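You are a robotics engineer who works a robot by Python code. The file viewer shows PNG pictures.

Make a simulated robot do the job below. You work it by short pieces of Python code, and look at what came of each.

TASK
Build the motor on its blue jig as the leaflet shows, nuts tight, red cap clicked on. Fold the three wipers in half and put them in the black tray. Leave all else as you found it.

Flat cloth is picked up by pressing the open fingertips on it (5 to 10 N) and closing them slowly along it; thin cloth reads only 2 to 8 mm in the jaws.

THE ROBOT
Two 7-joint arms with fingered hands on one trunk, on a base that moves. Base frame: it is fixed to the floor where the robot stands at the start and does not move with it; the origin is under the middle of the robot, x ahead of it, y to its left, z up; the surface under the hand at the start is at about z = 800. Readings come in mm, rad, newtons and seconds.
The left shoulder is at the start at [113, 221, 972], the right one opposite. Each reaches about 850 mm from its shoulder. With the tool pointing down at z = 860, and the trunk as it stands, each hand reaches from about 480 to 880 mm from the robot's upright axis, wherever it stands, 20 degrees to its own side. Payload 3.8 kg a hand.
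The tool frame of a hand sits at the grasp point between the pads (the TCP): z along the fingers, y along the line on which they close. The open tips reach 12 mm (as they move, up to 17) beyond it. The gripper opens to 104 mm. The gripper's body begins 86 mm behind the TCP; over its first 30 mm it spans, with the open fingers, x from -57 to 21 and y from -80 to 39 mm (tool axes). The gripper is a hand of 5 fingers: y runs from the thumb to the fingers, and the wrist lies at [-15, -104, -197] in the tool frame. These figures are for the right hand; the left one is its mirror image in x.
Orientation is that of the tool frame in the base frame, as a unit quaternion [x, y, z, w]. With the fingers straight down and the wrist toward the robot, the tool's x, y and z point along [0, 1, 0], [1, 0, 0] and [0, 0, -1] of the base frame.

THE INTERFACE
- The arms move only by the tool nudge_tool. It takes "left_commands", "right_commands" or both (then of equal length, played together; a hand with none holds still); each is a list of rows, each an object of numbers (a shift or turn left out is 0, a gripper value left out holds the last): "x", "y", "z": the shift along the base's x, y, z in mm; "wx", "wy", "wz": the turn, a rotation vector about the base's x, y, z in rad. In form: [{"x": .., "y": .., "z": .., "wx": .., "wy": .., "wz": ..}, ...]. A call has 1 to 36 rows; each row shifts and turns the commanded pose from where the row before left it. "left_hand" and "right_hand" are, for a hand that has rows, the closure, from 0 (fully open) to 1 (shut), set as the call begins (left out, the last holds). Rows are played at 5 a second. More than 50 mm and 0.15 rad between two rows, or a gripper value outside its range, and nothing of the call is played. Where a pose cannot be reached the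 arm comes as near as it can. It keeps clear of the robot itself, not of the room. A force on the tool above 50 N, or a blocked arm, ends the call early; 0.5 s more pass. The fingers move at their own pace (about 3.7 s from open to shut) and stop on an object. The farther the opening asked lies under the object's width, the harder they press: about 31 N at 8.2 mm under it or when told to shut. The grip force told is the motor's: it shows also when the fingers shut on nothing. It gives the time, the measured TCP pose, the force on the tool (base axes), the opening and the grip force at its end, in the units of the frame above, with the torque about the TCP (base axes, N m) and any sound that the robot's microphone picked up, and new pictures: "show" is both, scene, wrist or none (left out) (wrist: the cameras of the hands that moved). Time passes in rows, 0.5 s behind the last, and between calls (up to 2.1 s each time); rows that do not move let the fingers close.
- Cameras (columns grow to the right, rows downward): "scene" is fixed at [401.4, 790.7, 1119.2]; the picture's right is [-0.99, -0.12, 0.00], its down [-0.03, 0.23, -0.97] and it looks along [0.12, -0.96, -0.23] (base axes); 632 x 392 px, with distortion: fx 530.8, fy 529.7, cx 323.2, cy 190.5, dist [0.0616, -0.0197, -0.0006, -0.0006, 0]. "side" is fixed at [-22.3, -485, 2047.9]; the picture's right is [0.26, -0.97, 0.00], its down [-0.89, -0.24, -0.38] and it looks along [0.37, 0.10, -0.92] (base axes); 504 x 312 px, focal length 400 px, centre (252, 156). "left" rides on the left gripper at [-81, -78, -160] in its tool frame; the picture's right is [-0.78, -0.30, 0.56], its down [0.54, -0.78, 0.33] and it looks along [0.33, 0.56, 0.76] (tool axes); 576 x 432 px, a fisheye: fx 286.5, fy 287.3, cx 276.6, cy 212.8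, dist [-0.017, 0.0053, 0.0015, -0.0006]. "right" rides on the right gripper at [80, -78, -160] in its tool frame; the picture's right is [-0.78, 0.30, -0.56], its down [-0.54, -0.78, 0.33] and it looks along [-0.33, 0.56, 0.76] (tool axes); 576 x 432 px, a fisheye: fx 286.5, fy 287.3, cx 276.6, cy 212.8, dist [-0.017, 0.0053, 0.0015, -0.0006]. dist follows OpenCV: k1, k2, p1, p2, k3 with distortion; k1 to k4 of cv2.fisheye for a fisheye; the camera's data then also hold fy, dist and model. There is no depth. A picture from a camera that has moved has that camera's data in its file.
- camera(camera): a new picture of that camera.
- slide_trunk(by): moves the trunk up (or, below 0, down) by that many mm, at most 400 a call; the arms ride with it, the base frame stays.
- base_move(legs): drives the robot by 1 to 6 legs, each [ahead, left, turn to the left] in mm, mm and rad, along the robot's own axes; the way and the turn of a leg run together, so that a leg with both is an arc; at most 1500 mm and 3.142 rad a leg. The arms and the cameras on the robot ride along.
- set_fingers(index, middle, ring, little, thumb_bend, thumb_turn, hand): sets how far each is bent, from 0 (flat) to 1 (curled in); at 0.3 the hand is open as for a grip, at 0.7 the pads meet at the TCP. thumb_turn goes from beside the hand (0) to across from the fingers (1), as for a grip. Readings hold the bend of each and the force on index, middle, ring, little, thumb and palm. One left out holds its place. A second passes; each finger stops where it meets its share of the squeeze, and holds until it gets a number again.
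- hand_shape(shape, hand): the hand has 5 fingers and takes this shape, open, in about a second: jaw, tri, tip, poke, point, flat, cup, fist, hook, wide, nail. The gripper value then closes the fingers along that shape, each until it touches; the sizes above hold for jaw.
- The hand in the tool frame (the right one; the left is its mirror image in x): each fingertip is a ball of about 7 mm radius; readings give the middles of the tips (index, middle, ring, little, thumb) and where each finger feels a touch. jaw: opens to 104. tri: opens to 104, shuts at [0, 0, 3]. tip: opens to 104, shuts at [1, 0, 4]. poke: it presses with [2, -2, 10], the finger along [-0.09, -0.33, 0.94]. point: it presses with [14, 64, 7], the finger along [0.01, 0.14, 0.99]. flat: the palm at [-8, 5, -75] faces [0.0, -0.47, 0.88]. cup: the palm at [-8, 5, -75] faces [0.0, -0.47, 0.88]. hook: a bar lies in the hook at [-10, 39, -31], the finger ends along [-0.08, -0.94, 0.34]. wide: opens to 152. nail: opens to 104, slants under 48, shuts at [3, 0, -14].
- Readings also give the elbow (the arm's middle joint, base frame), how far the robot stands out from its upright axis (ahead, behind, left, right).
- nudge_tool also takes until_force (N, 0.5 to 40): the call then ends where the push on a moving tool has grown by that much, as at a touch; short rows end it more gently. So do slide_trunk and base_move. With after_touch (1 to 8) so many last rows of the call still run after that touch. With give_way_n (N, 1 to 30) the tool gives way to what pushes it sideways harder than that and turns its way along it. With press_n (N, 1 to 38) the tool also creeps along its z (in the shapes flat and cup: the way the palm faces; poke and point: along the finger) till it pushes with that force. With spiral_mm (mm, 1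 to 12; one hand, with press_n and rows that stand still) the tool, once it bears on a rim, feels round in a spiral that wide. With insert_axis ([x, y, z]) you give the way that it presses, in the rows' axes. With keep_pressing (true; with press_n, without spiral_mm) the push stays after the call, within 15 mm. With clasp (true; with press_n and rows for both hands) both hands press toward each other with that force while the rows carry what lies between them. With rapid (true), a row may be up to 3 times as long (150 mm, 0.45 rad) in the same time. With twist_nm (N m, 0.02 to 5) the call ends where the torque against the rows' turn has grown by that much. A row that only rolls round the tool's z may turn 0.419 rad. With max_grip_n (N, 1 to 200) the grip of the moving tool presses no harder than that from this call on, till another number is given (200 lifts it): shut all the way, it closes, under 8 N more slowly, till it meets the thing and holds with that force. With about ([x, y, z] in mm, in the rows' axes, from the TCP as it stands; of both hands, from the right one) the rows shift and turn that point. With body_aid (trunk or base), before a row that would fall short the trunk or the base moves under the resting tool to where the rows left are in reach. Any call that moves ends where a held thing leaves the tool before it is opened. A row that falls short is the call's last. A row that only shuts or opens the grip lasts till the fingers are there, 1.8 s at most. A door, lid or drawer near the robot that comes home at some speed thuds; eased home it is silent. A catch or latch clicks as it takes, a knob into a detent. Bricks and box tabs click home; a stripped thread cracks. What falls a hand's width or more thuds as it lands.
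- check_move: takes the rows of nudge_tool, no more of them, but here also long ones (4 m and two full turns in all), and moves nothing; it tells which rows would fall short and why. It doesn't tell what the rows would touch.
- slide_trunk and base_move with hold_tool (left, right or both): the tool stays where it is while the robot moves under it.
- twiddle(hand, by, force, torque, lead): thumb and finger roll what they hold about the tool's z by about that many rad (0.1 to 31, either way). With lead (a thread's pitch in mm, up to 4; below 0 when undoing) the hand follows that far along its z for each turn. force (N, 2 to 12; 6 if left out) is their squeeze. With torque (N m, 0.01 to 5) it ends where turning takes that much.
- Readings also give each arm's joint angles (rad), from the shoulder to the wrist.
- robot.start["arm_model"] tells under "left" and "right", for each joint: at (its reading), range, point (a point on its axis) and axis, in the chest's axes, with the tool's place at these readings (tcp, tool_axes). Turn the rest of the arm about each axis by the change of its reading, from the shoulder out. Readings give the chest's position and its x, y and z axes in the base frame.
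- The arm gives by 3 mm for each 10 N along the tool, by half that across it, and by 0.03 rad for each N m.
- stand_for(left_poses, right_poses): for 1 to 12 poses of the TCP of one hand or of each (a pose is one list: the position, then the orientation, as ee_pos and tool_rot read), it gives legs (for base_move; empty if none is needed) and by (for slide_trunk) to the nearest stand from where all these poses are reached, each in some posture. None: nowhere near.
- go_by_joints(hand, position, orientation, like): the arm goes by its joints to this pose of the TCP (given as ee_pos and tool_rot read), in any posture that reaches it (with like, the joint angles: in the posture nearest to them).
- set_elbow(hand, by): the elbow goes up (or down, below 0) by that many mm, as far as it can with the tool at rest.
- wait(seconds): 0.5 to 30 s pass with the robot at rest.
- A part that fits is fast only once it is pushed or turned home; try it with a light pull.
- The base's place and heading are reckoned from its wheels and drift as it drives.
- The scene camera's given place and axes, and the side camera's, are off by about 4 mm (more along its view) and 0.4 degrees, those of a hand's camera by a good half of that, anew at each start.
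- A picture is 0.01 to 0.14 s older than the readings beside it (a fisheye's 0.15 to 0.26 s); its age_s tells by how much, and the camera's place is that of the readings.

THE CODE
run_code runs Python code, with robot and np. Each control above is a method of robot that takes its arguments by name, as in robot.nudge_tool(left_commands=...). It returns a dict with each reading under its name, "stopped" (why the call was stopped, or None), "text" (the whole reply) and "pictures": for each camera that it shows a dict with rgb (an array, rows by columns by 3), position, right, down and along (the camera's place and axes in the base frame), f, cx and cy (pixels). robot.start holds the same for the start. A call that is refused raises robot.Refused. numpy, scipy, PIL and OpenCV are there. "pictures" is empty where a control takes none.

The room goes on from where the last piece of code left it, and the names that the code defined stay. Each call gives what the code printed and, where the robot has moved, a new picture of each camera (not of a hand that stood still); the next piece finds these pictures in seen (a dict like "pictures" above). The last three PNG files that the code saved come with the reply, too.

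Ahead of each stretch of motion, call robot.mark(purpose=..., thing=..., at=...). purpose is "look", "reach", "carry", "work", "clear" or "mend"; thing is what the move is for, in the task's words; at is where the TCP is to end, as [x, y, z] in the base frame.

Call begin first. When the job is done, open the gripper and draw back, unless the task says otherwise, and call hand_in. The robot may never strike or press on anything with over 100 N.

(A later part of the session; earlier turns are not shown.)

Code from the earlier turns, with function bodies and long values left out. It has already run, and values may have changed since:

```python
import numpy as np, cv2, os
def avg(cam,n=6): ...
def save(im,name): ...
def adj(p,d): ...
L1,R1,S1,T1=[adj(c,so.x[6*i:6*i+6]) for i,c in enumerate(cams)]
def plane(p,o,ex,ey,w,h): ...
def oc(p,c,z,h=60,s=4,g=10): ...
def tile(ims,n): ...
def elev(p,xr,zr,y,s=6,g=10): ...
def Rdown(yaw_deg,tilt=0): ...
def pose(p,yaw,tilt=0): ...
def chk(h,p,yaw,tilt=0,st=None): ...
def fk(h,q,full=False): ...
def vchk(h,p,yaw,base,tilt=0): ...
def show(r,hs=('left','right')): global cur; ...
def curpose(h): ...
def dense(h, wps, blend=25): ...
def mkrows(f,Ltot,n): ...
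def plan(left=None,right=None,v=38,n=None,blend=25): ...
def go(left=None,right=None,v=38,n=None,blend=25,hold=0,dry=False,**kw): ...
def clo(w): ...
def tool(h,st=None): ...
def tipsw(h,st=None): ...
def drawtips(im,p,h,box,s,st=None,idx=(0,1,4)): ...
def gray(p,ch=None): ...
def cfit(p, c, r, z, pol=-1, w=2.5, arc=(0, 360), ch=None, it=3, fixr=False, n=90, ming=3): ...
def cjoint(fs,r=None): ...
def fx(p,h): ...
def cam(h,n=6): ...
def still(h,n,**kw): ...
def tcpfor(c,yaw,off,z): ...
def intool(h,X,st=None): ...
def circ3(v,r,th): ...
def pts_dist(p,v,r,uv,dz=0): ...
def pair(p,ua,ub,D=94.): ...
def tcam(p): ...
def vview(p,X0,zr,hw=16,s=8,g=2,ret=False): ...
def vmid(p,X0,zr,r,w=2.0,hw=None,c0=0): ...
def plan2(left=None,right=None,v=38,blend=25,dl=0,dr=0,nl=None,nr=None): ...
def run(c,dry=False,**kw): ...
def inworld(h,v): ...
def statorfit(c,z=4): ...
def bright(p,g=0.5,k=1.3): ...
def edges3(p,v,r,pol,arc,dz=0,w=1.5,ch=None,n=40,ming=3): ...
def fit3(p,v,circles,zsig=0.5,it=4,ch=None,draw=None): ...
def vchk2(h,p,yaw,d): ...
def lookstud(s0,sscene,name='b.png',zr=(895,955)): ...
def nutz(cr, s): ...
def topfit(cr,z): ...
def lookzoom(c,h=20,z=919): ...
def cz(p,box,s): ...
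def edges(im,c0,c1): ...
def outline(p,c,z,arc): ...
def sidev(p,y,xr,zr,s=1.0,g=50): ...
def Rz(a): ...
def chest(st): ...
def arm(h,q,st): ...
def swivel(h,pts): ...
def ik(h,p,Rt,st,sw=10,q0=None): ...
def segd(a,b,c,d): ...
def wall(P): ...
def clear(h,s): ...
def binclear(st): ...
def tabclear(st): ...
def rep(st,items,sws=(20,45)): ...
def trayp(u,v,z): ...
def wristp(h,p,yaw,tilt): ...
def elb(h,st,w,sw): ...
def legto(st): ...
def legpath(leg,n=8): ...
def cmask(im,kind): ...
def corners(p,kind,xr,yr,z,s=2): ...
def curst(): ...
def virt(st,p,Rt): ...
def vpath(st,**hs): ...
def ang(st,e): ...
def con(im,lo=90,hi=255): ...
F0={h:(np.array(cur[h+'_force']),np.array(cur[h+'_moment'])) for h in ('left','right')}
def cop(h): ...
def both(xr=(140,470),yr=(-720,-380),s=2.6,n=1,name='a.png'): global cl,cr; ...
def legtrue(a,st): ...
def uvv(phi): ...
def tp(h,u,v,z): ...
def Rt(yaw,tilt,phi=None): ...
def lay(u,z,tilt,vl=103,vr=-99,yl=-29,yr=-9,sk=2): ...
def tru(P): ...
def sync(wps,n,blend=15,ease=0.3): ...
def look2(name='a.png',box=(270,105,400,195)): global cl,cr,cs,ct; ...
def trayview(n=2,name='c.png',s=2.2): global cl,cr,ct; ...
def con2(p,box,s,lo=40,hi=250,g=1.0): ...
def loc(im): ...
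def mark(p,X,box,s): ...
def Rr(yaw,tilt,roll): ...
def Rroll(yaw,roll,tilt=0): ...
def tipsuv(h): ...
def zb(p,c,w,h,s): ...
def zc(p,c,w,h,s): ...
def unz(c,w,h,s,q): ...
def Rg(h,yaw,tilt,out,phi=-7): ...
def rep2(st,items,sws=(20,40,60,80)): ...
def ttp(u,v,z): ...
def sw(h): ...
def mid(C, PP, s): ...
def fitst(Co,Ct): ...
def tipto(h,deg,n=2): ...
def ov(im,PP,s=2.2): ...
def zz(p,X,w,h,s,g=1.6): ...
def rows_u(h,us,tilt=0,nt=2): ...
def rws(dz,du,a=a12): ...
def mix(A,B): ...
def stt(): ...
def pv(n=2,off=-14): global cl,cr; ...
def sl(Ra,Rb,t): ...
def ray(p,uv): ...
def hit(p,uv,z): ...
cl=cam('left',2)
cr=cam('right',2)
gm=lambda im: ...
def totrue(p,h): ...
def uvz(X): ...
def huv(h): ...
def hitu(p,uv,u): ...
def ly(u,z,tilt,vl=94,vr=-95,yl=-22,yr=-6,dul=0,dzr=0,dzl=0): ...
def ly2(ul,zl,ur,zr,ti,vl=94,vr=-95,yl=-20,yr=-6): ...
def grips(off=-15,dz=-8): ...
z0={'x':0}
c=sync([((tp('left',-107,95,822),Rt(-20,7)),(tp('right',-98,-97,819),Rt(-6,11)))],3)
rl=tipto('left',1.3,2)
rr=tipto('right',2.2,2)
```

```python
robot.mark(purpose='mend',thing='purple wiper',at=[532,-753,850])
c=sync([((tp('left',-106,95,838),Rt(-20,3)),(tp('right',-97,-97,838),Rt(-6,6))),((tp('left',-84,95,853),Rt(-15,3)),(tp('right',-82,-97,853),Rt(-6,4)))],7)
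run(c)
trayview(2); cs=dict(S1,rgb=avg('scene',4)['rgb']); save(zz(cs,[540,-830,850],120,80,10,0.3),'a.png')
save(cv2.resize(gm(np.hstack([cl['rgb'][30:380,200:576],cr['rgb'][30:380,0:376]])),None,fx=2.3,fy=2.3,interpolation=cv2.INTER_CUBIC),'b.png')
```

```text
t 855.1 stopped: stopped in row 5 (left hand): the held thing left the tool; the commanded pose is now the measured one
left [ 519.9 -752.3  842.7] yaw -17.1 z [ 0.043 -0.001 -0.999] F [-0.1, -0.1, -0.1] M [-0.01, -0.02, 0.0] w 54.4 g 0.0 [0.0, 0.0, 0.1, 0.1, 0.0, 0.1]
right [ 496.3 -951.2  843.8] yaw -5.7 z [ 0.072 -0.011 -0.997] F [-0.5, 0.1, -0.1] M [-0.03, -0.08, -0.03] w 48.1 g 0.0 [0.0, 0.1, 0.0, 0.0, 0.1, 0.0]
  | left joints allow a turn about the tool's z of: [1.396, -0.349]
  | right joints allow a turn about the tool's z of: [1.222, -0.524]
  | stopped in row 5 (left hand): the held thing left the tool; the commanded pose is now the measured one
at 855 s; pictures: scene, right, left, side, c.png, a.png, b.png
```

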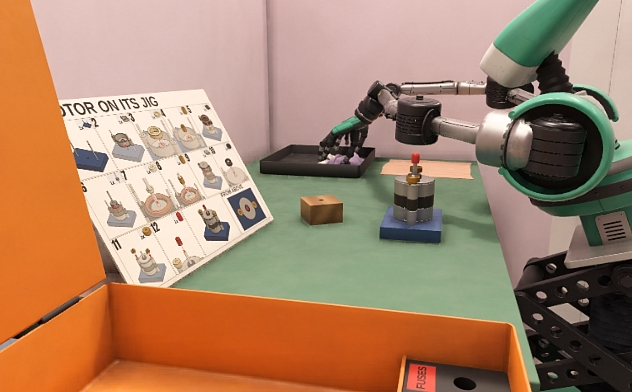

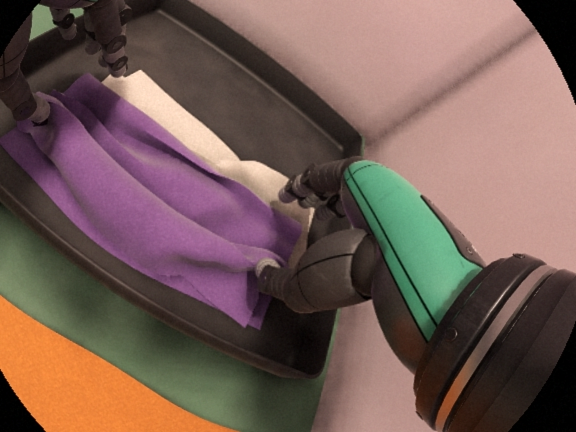

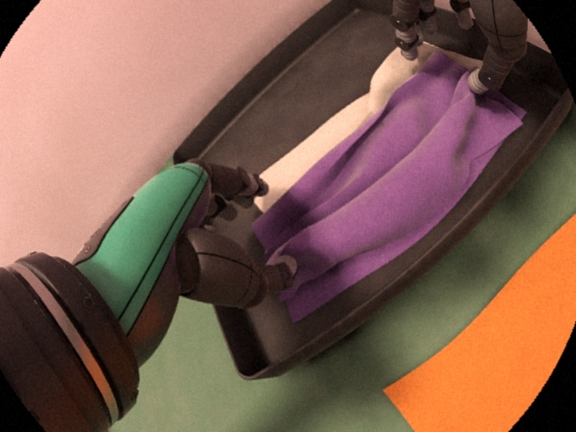

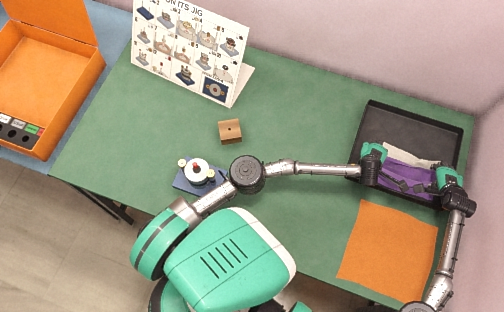

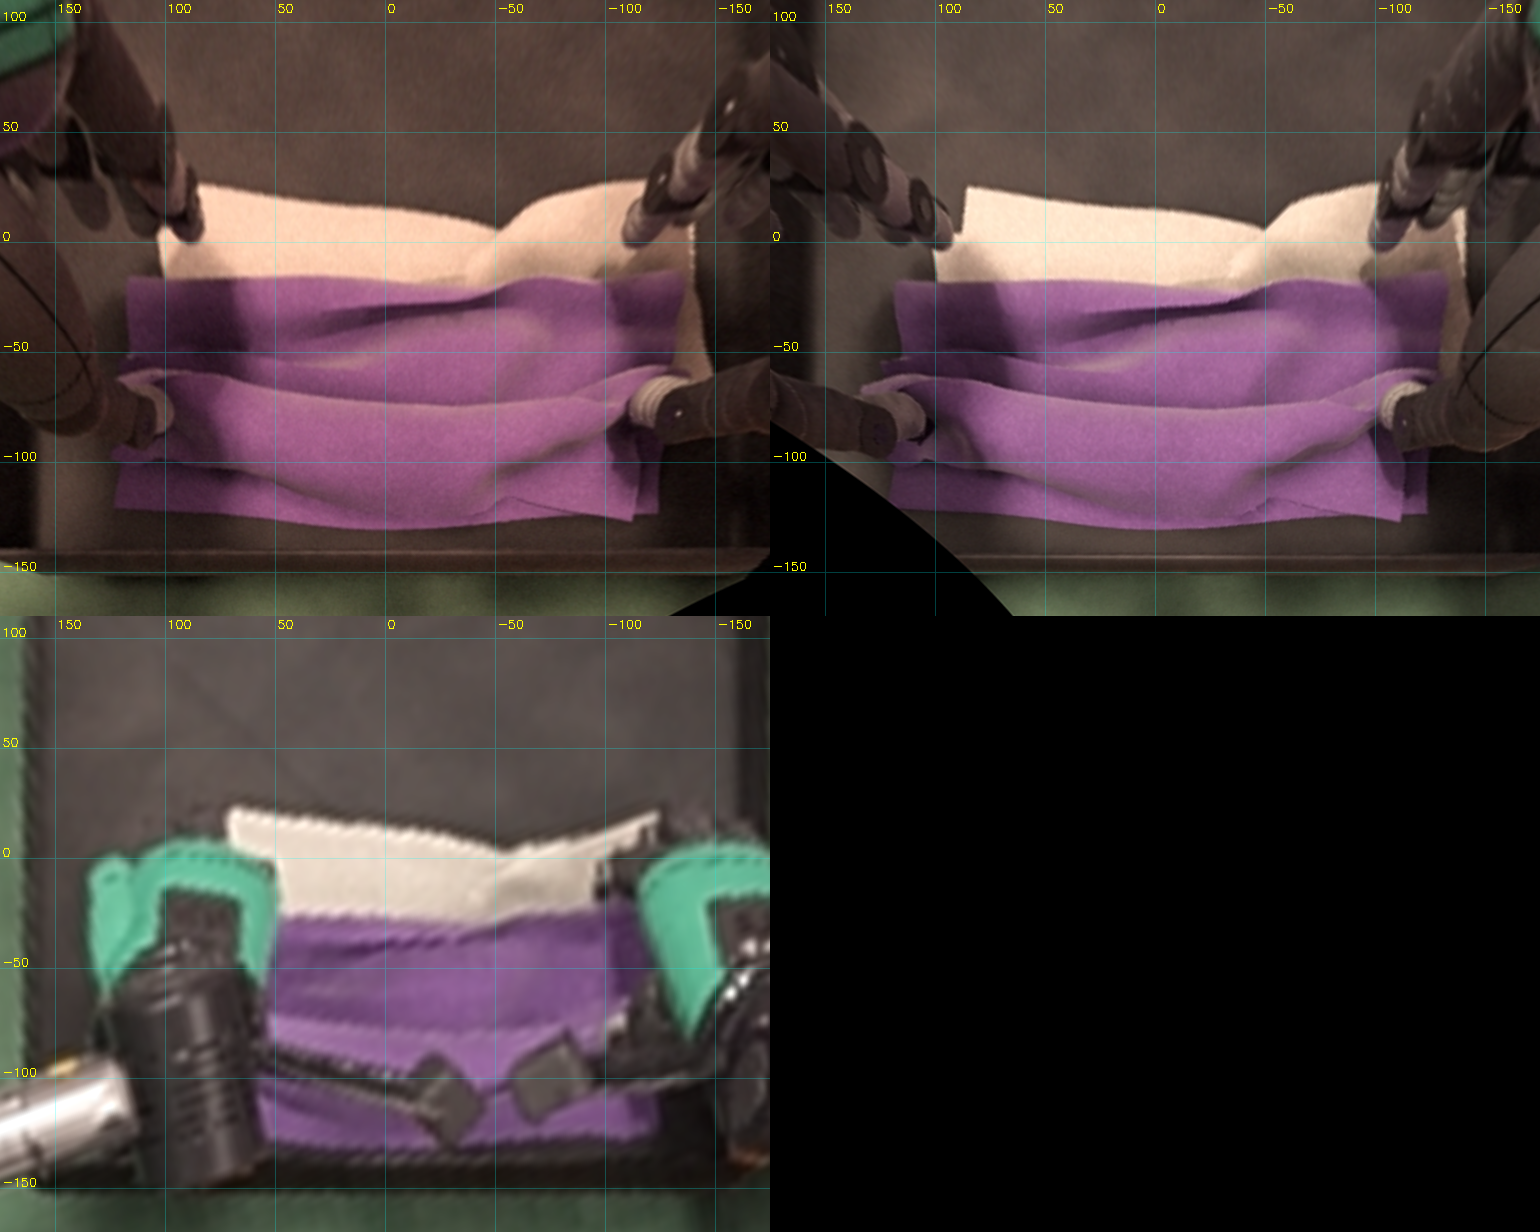

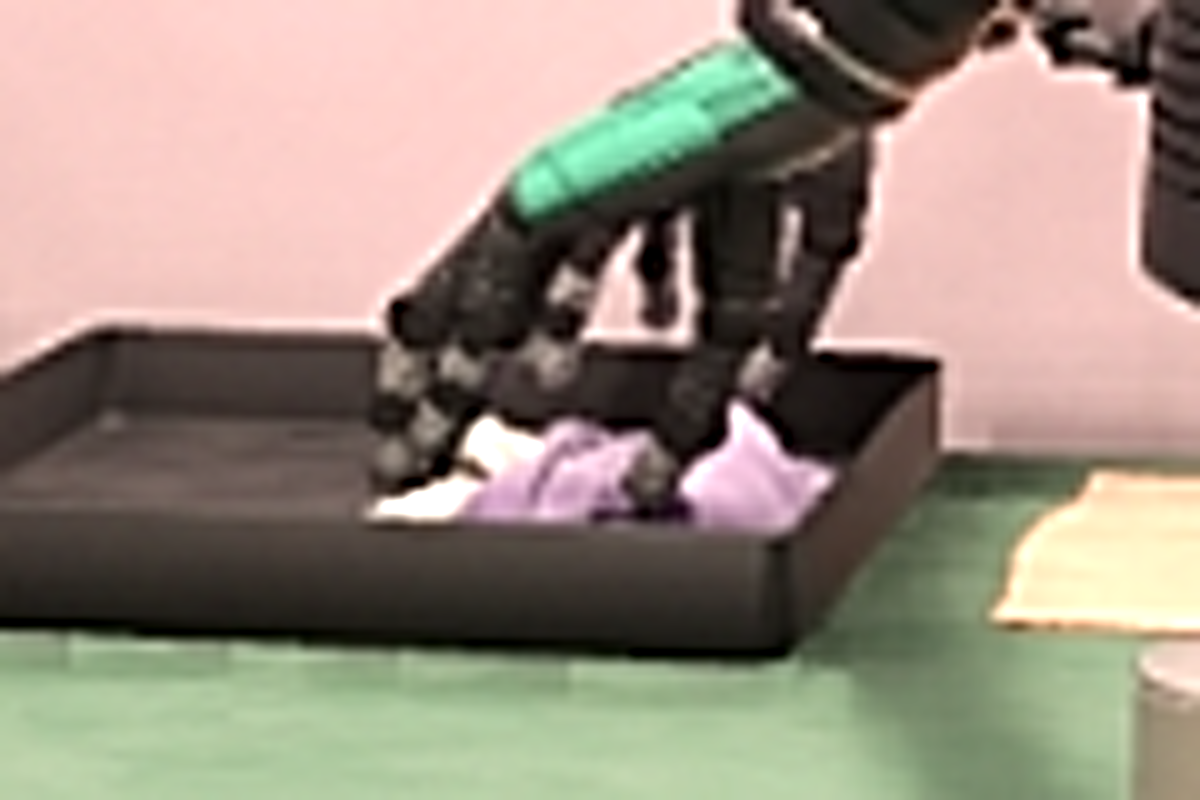

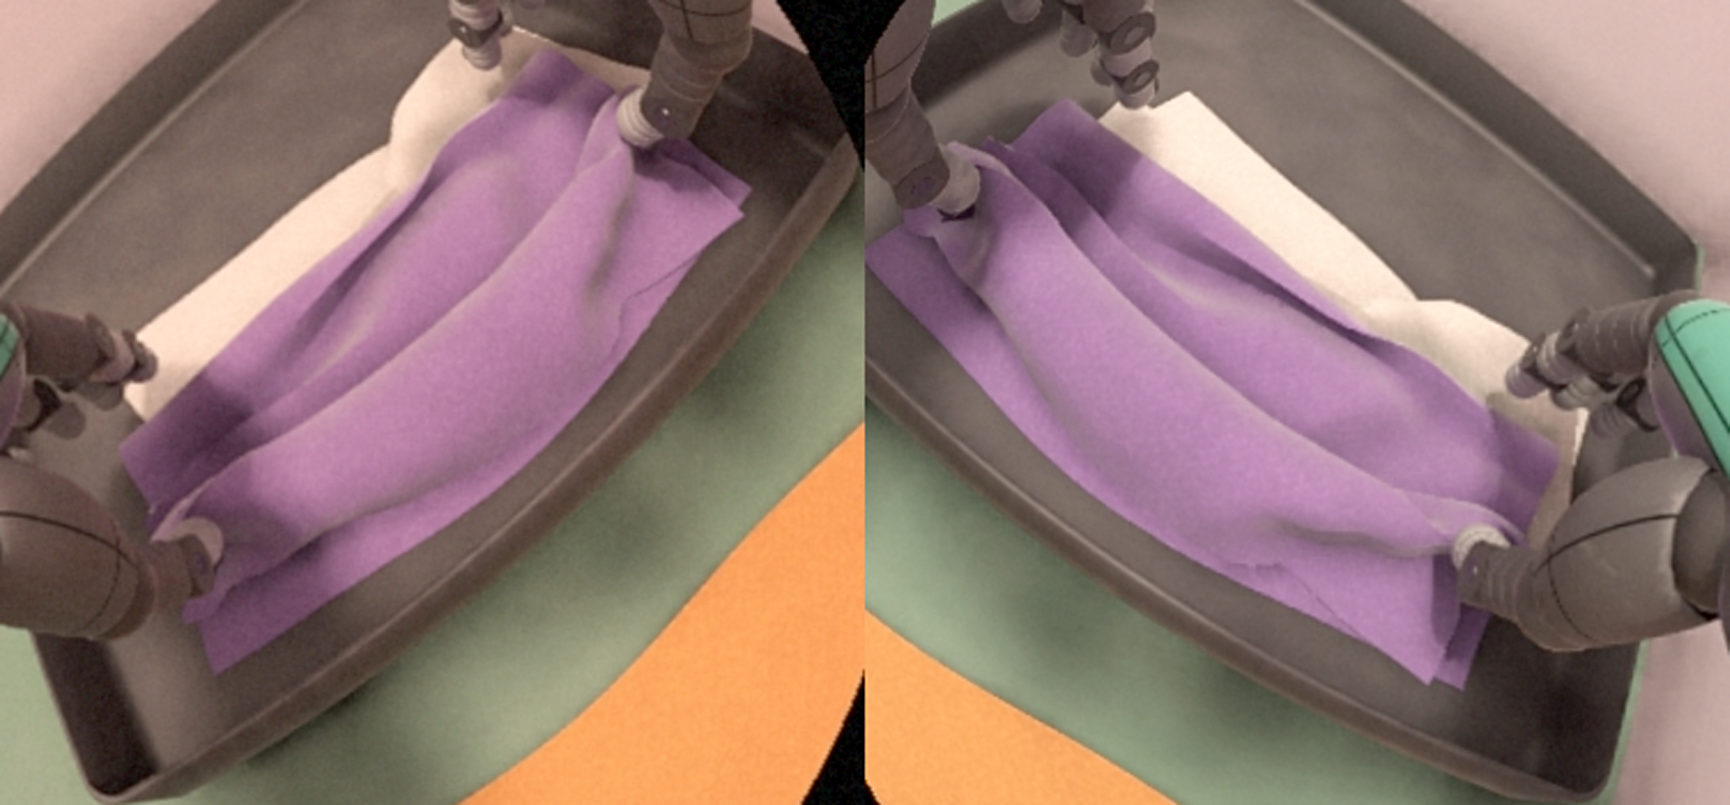

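```python
c=sync([((tp('left',-93,95,851),Rt(-17,3)),(tp('right',-88,-97,852),Rt(-6,4))),((tp('left',-79,95,858),Rt(-15,3)),(tp('right',-80,-96,858),Rt(-6,4)))],5)
run(c)
show(robot.set_fingers(hand='left',index=.66,middle=.66,ring=.66,little=.66,thumb_bend=.53),['left'])
show(robot.set_fingers(hand='right',index=.66,middle=.66,ring=.66,little=.66,thumb_bend=.53),['right'])
show(robot.wait(seconds=1.0)); stt()
trayview(2); grips(-10,-25)
```

```text
t 857.1 stopped: None
left [ 533.3 -752.2  858.8] yaw -15.1 z [ 0.053 -0.007 -0.999] F [0.4, 0.4, 0.1] M [-0.05, 0.06, -0.04] w 54.4 g 0.1 [0.0, 0.0, 0.0, 0.0, 0.1, 0.0]
right [ 504.6 -951.   860.4] yaw -6.2 z [ 0.072 -0.011 -0.997] F [-0.4, 0.1, 0.3] M [-0.03, -0.04, -0.03] w 48.1 g 0.1 [0.0, 0.1, 0.1, 0.0, 0.0, 0.0]
  | left joints allow a turn about the tool's z of: [1.222, -0.175]
  | right joints allow a turn about the tool's z of: [1.047, -0.524]
t 858.4 stopped: None
left [ 533.4 -752.7  859.1] yaw -15.1 z [ 0.053 -0.007 -0.999] F [0.2, 0.4, -0.5] M [-0.08, -0.02, -0.04] w 53.3 g 0.2 [0.0, 0.0, 0.0, 0.0, 0.1, 0.1]
  | left_mean force: [0.06, 0.0, -0.35]
  | right_mean force: [-0.3, 0.09, 0.2]
t 859.7 stopped: None
right [ 504.6 -951.   860.3] yaw -6.2 z [ 0.072 -0.011 -0.997] F [-0.4, 0.1, 0.3] M [-0.02, -0.03, -0.02] w 46.4 g 0.1 [0.0, 0.1, 0.1, 0.0, 0.0, 0.0]
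  | left_mean force: [0.05, 0.03, -0.33]
  | right_mean force: [-0.35, 0.09, 0.2]
t 860.7 stopped: None
left [ 533.4 -752.7  859.1] yaw -15.1 z [ 0.053 -0.007 -0.999] F [0.2, -0.1, -0.2] M [-0.02, -0.01, 0.0] w 27.8 g 0.1 [0.1, 0.0, 0.0, 0.2, 0.0, 0.0]
right [ 504.6 -951.   860.2] yaw -6.2 z [ 0.072 -0.011 -0.997] F [-0.2, 0.0, 0.2] M [-0.01, -0.02, -0.02] w 29.3 g 0.1 [0.0, 0.1, 0.0, 0.0, 0.0, 0.2]
  | left_mean force: [0.07, -0.03, -0.33]
  | right_mean force: [-0.33, 0.09, 0.2]
left [0.66, 0.66, 0.66, 0.57, 0.55, 1.0] [[-5.9, 11.7, 4.4], [10.6, 11.9, 4.2], [-1.4, -30.2, 2.2]] (array([nan, nan]), array([ 0.3, -0.3,  0. ])) [[543.4, -761.5, 855.3], [547.9, -745.6, 855.6], [504.0, -746.2, 855.3]]
right [0.63, 0.57, 0.62, 0.66, 0.55, 1.0] [[5.8, 14.0, 4.7], [-11.4, 21.9, 6.1], [0.2, -30.3, 3.3]] (array([159.9,  83.1]), array([-0.1, -0.3,  0.2])) [[519.4, -946.8, 856.5], [525.5, -964.7, 855.7], [474.8, -947.6, 854.7]]
at 861 s; pictures: scene, right, left, side, c.png, b.png
```

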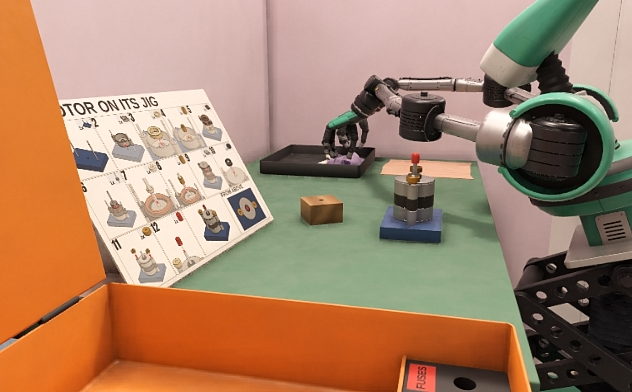

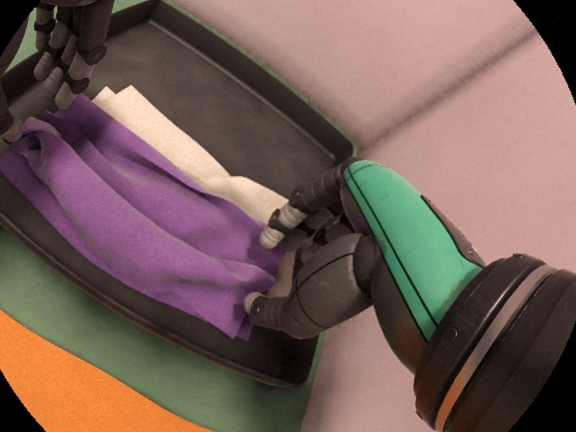

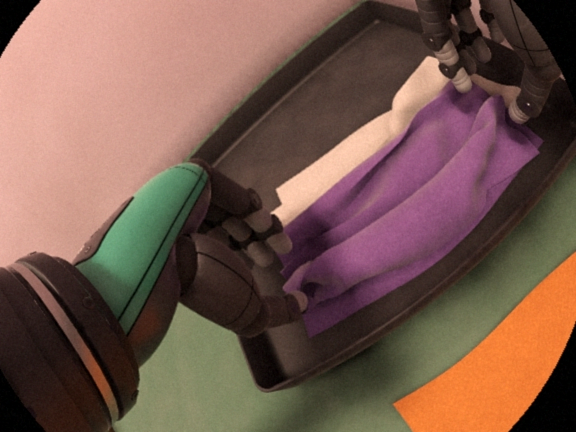

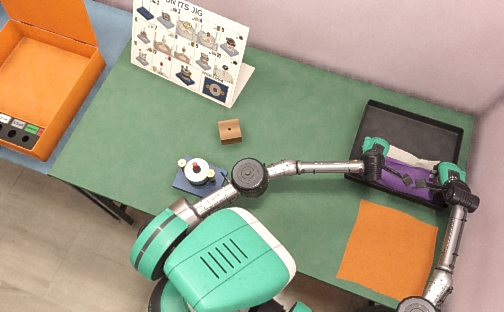

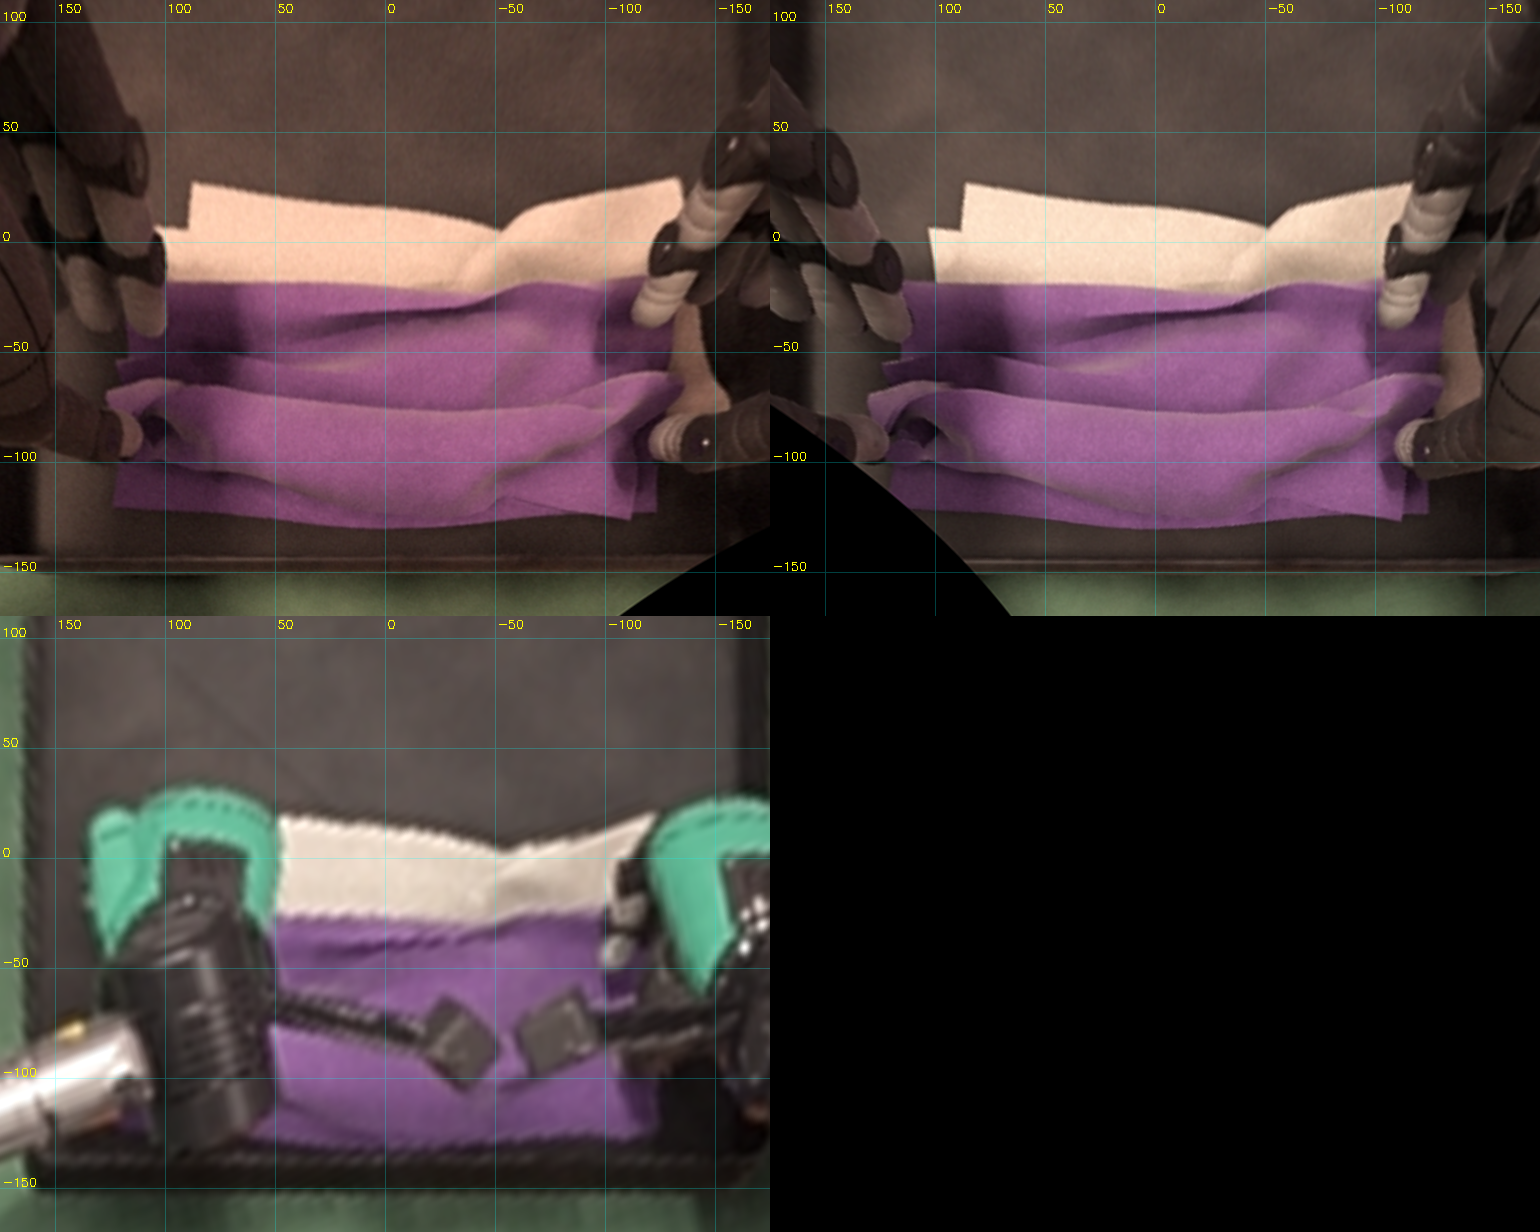

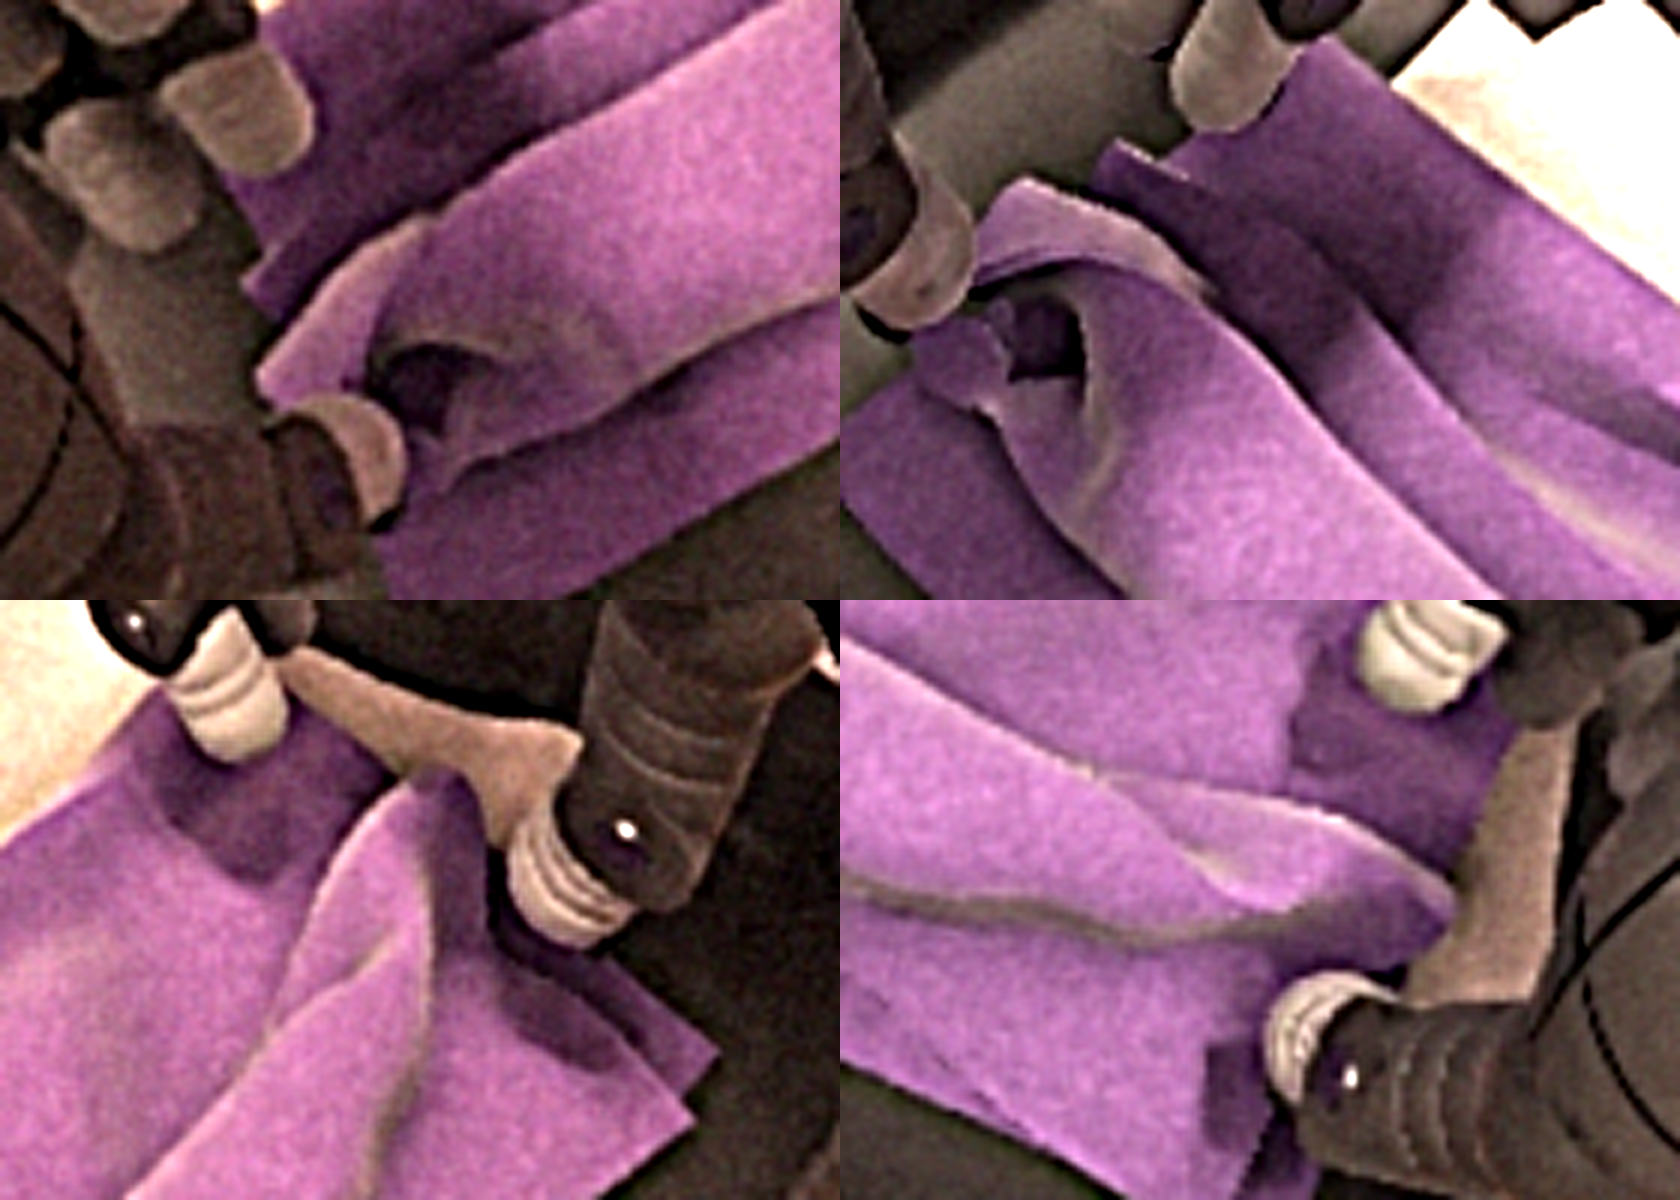

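```python
F0['left']=(np.array([.07,0,-.33]),np.array([-.04,-.01,-.02])); F0['right']=(np.array([-.33,.1,.2]),np.array([-.02,-.03,-.02]))
show(robot.set_fingers(hand='left',thumb_bend=.62),['left'])
robot.mark(purpose='work',thing='purple wiper',at=[534,-753,821])
c=sync([((tp('left',-78,95,828),Rt(-15,3)),(tp('right',-79,-96,826),Rt(-6,4)))],6)
run(c)
show(robot.nudge_tool(left_commands=[z0]*5,right_commands=[z0]*5,press_n=6)); stt()
trayview(2); grips(0,-8)
```

```text
t 861.6 stopped: None
left [ 533.4 -752.7  859.1] yaw -15.1 z [ 0.053 -0.007 -0.999] F [0.0, 0.0, -0.1] M [-0.02, -0.01, -0.01] w 16.2 g 0.1 [0.1, 0.1, 0.0, 0.0, 0.1, 0.1]
  | left_mean force: [0.1, -0.03, -0.33]
  | right_mean force: [-0.29, 0.06, 0.21]
t 863.2 stopped: None
left [ 535.  -752.6  828.4] yaw -15.1 z [ 0.053 -0.007 -0.999] F [-0.2, 0.1, 0.3] M [-0.04, -0.03, -0.01] w 16.2 g 0.1 [0.0, 0.0, 0.1, 0.0, 0.0, 0.1]
right [ 505.5 -951.5  827.5] yaw -6.2 z [ 0.072 -0.011 -0.997] F [-0.4, 0.3, 0.2] M [-0.05, -0.06, -0.03] w 27.4 g 0.0 [0.0, 0.0, 0.0, 0.1, 0.1, 0.0]
  | left joints allow a turn about the tool's z of: [1.222, -0.175]
  | right joints allow a turn about the tool's z of: [1.222, -0.524]
t 864.4 stopped: None
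left [ 534.1 -752.5  822.3] yaw -15.1 z [ 0.053 -0.007 -0.999] F [-0.2, 0.0, 5.1] M [-0.01, 0.09, -0.01] w 15.4 g 0.1 [0.0, 0.0, 0.1, 0.0, 0.1, 0.0]
right [ 505.4 -950.9  822.6] yaw -6.2 z [ 0.072 -0.011 -0.997] F [-0.4, 0.1, 5.6] M [-0.04, 0.13, -0.04] w 27.0 g 0.0 [0.0, 0.0, 0.0, 0.0, 0.0, 0.0]
  | left_mean force: [-0.03, -0.05, 2.0]
  | right_mean force: [-0.33, 0.25, 2.14]
  | left joints allow a turn about the tool's z of: [1.222, -0.175]
  | right joints allow a turn about the tool's z of: [1.222, -0.524]
left [0.66, 0.67, 0.66, 0.57, 0.62, 1.0] [[-5.9, 11.7, 4.4], [10.6, 11.9, 4.2], [-2.0, -17.2, 2.1]] (array([  0.5, -19.2]), array([-0.3,  0. ,  5.4])) [[544.1, -761.3, 818.5], [548.6, -745.4, 818.8], [517.1, -750.0, 819.3]]
right [0.66, 0.66, 0.66, 0.66, 0.57, 1.0] [[5.6, 12.4, 3.4], [-11.1, 13.7, 3.8], [-1.3, -28.5, 2.9]] (array([ -6.9, -29. ]), array([-0.1,  0. ,  5.4])) [[518.5, -946.7, 820.1], [518.0, -963.5, 819.8], [477.2, -949.1, 817.6]]
at 864 s; pictures: scene, right, left, side, c.png, b.png
```

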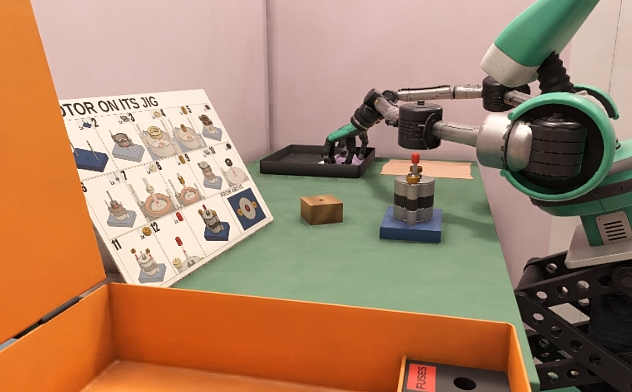

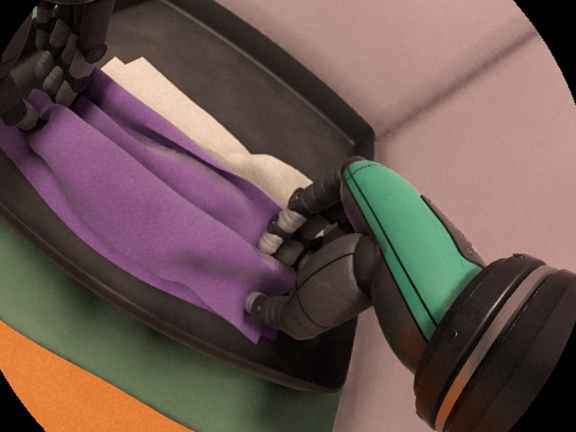

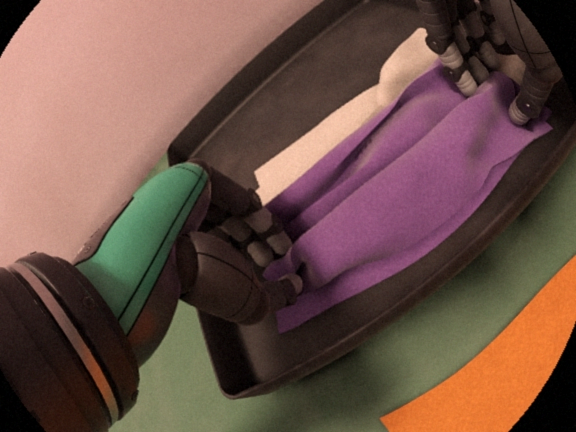

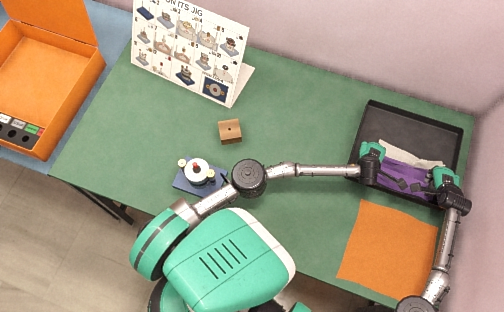

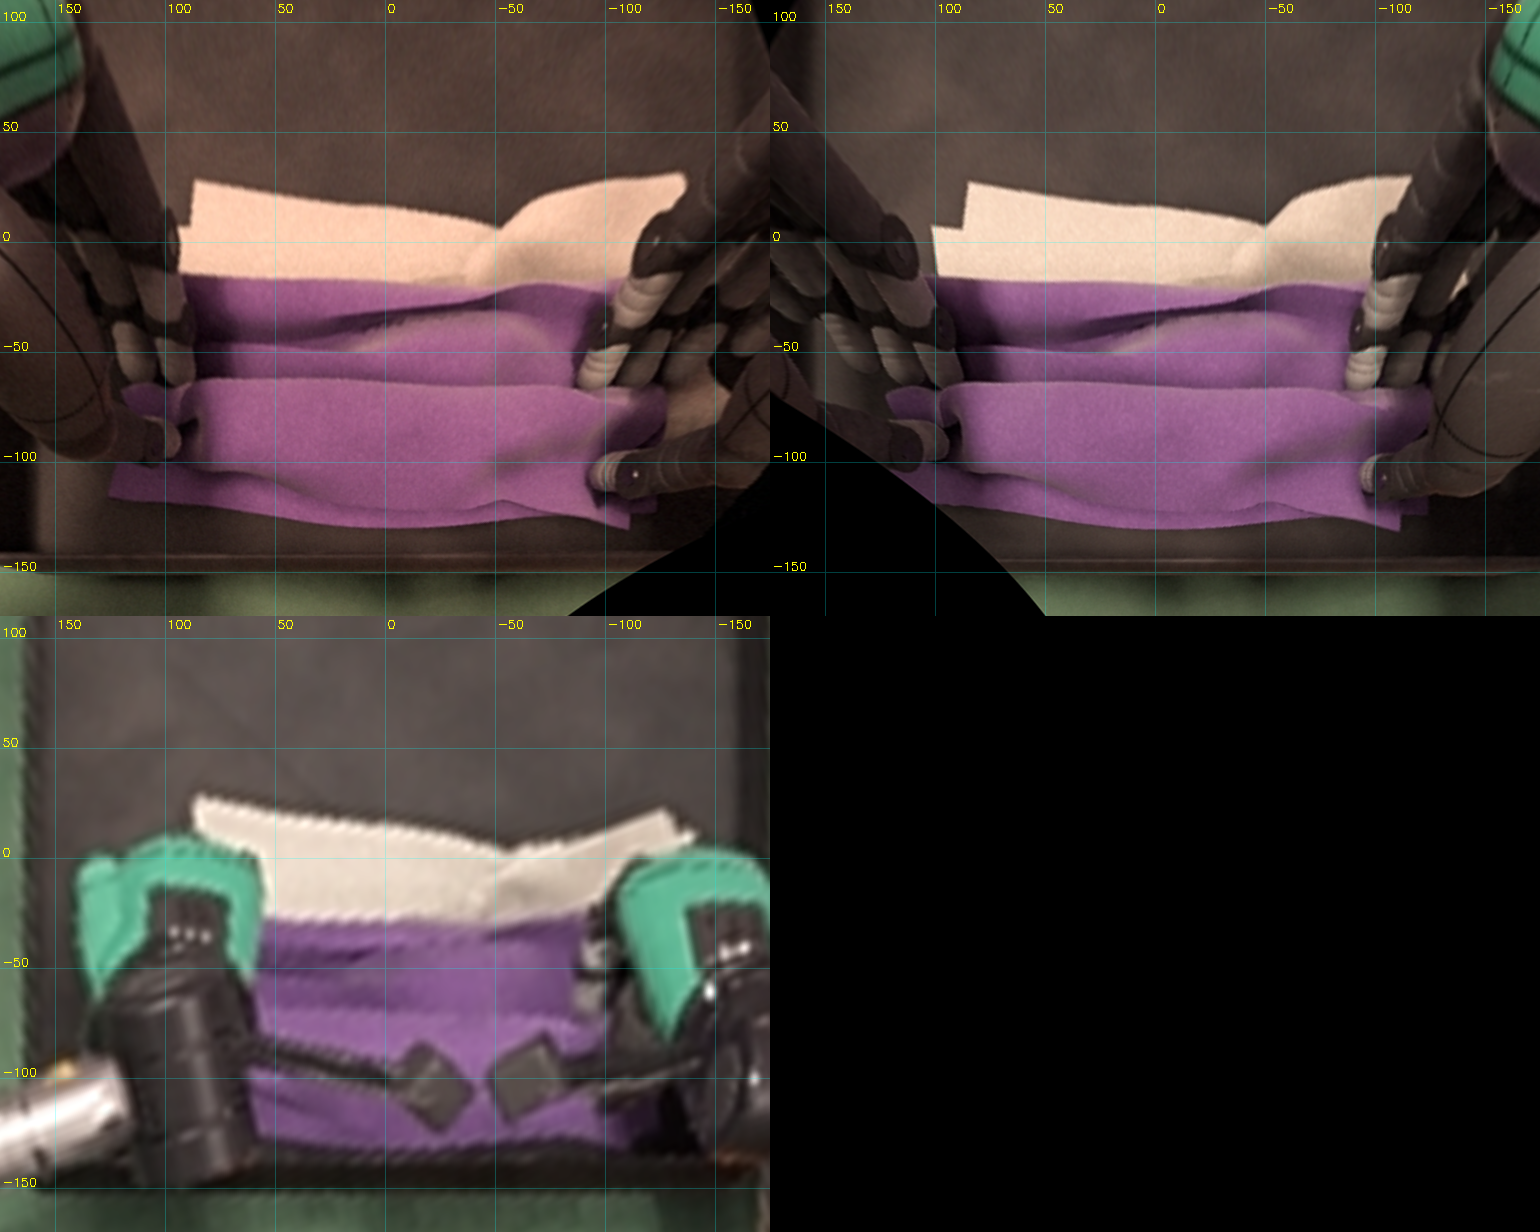

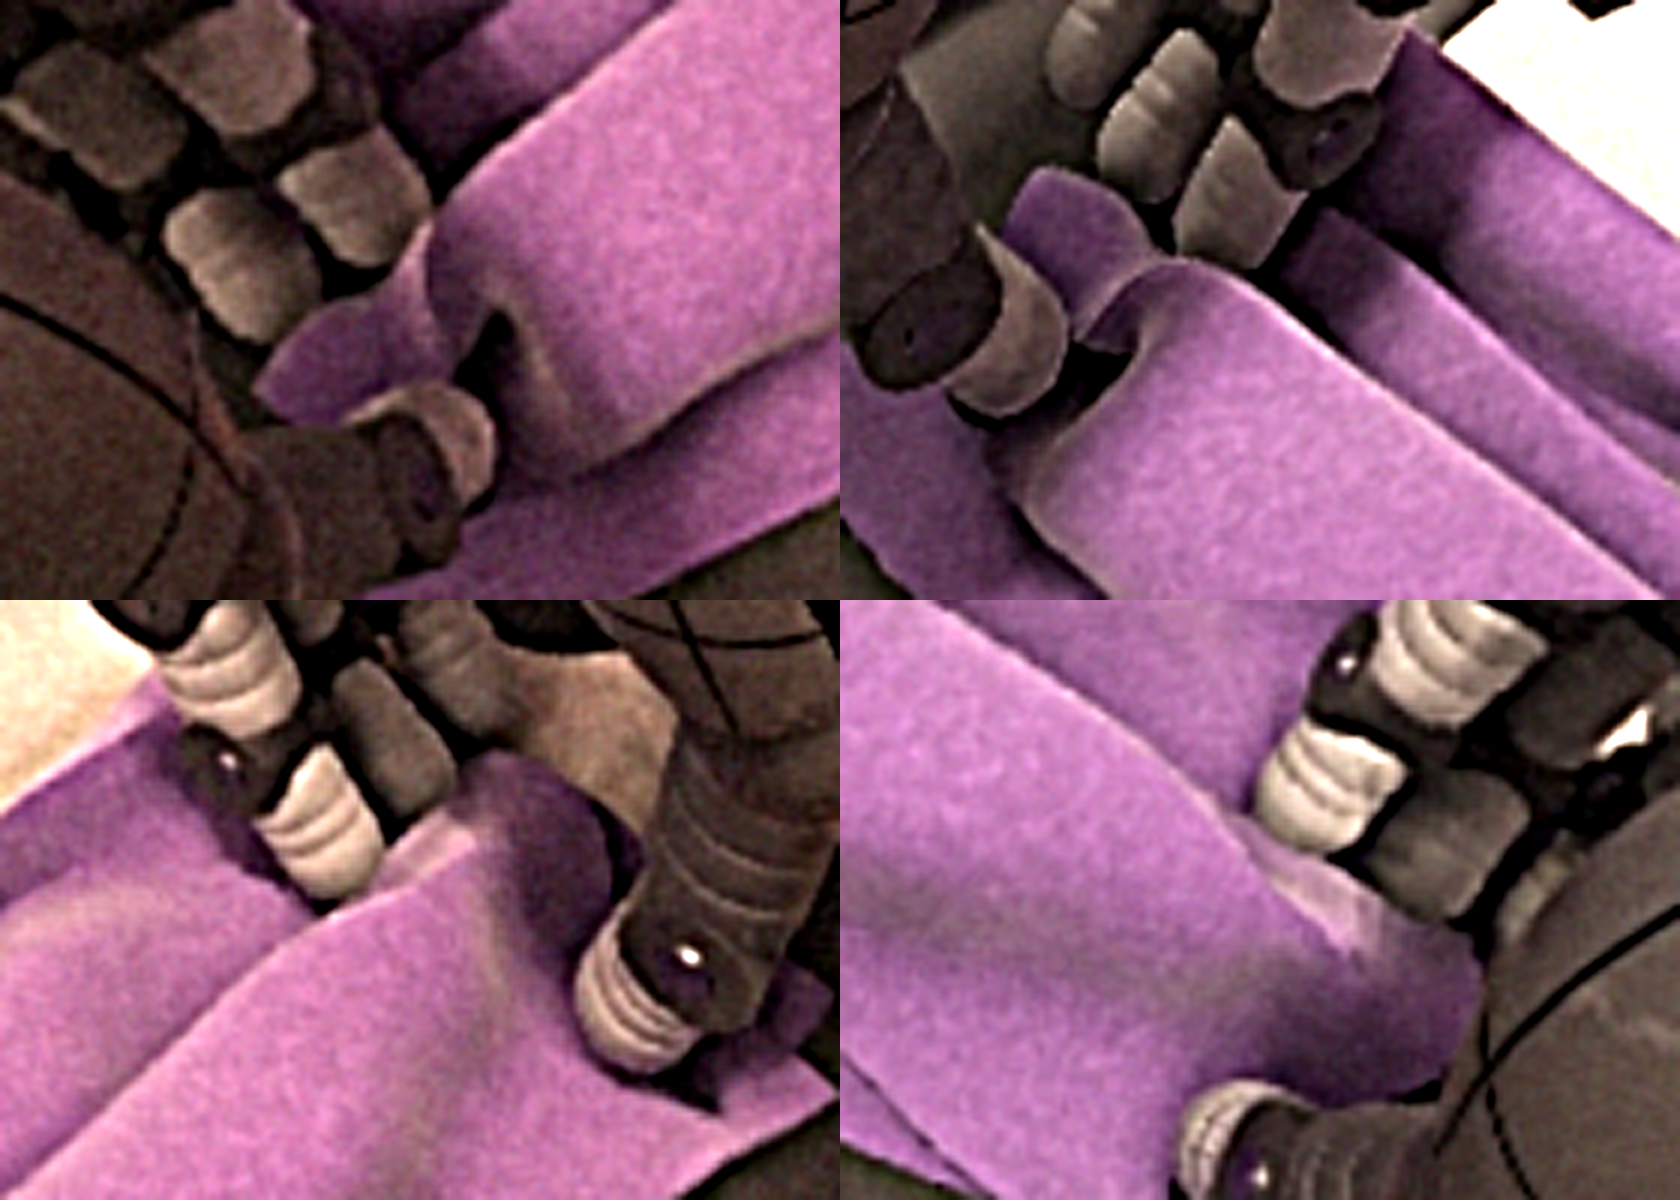

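```python
rl=tipto('left',4.5,2)+[z0]; rr=tipto('right',3.2,2)+[z0]
print(robot.check_move(left_commands=rl,right_commands=rr)['text'][:60])
show(robot.nudge_tool(left_commands=rl,right_commands=rr,press_n=7)); print(cop('left'),cop('right'))
show(robot.set_fingers(hand='left',index=.53,middle=.53,ring=.53),['left']); print(cop('left'))
show(robot.set_fingers(hand='right',index=.53,middle=.53,ring=.53),['right']); print(cop('right'))
stt(); trayview(2); grips(0,-8)
```

```text
every row is in reach
left fingertips at the last pose, as n
t 865.3 stopped: None
left [ 535.3 -752.6  821.6] yaw -15.0 z [-0.026  0.011 -1.   ] F [0.9, -0.7, 5.7] M [-0.06, -0.07, 0.0] w 15.2 g 0.1 [0.0, 0.1, 0.1, 0.0, 0.1, 0.1]
right [ 505.7 -950.5  821.4] yaw -5.8 z [ 0.013  0.001 -1.   ] F [0.8, -0.2, 4.7] M [-0.07, -0.05, -0.03] w 27.0 g 0.1 [0.0, 0.0, 0.0, 0.0, 0.0, 0.0]
  | left joints allow a turn about the tool's z of: [1.047, 0.0]
  | right joints allow a turn about the tool's z of: [1.047, -0.349]
(array([-0.6, 10.5]), array([ 0.8, -0.7,  6. ])) (array([-10.6,   5.5]), array([ 1.1, -0.3,  4.5]))
t 866.5 stopped: None
left [ 534.5 -752.7  821.1] yaw -14.9 z [-0.025  0.013 -1.   ] F [-0.9, 0.3, 5.2] M [-0.04, -0.02, 0.0] w 20.8 g 0.2 [0.0, 0.0, 0.0, 0.0, 0.0, 0.0]
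  | left_mean force: [-0.22, -0.33, 5.33]
  | right_mean force: [0.25, -0.76, 4.75]
(array([0.5, 1.7]), array([-1. ,  0.3,  5.5]))
t 868.2 stopped: None
right [ 505.5 -950.4  821.3] yaw -5.8 z [ 0.014 -0.001 -1.   ] F [-0.9, 0.3, 4.2] M [-0.04, -0.01, -0.03] w 35.3 g 0.1 [0.0, 0.0, 0.0, 0.0, 0.0, 0.1]
  | left_mean force: [-1.25, 0.39, 5.67]
  | right_mean force: [-0.38, 0.1, 4.03]
(array([-5.5, -4.5]), array([-0.6,  0.2,  4. ]))
left [0.56, 0.54, 0.53, 0.57, 0.6, 1.0] [[-6.3, 24.8, 3.5], [10.8, 27.9, 3.9], [-1.1, -17.9, 2.4]] (array([ 0.3, 13.9]), array([-1.2,  0.3,  5.9])) [[556.4, -765.3, 817.6], [563.9, -749.6, 817.2], [516.6, -749.2, 819.7]]
right [0.59, 0.58, 0.54, 0.66, 0.56, 1.0] [[5.6, 20.2, 4.2], [-11.1, 22.9, 3.4], [-1.3, -28.5, 2.9]] (array([-5.5, -4.5]), array([-0.6,  0.2,  4. ])) [[526.2, -946.9, 817.4], [527.2, -963.8, 818.2], [477.1, -948.8, 818.0]]
at 869 s; pictures: scene, right, left, side, c.png, b.png
```

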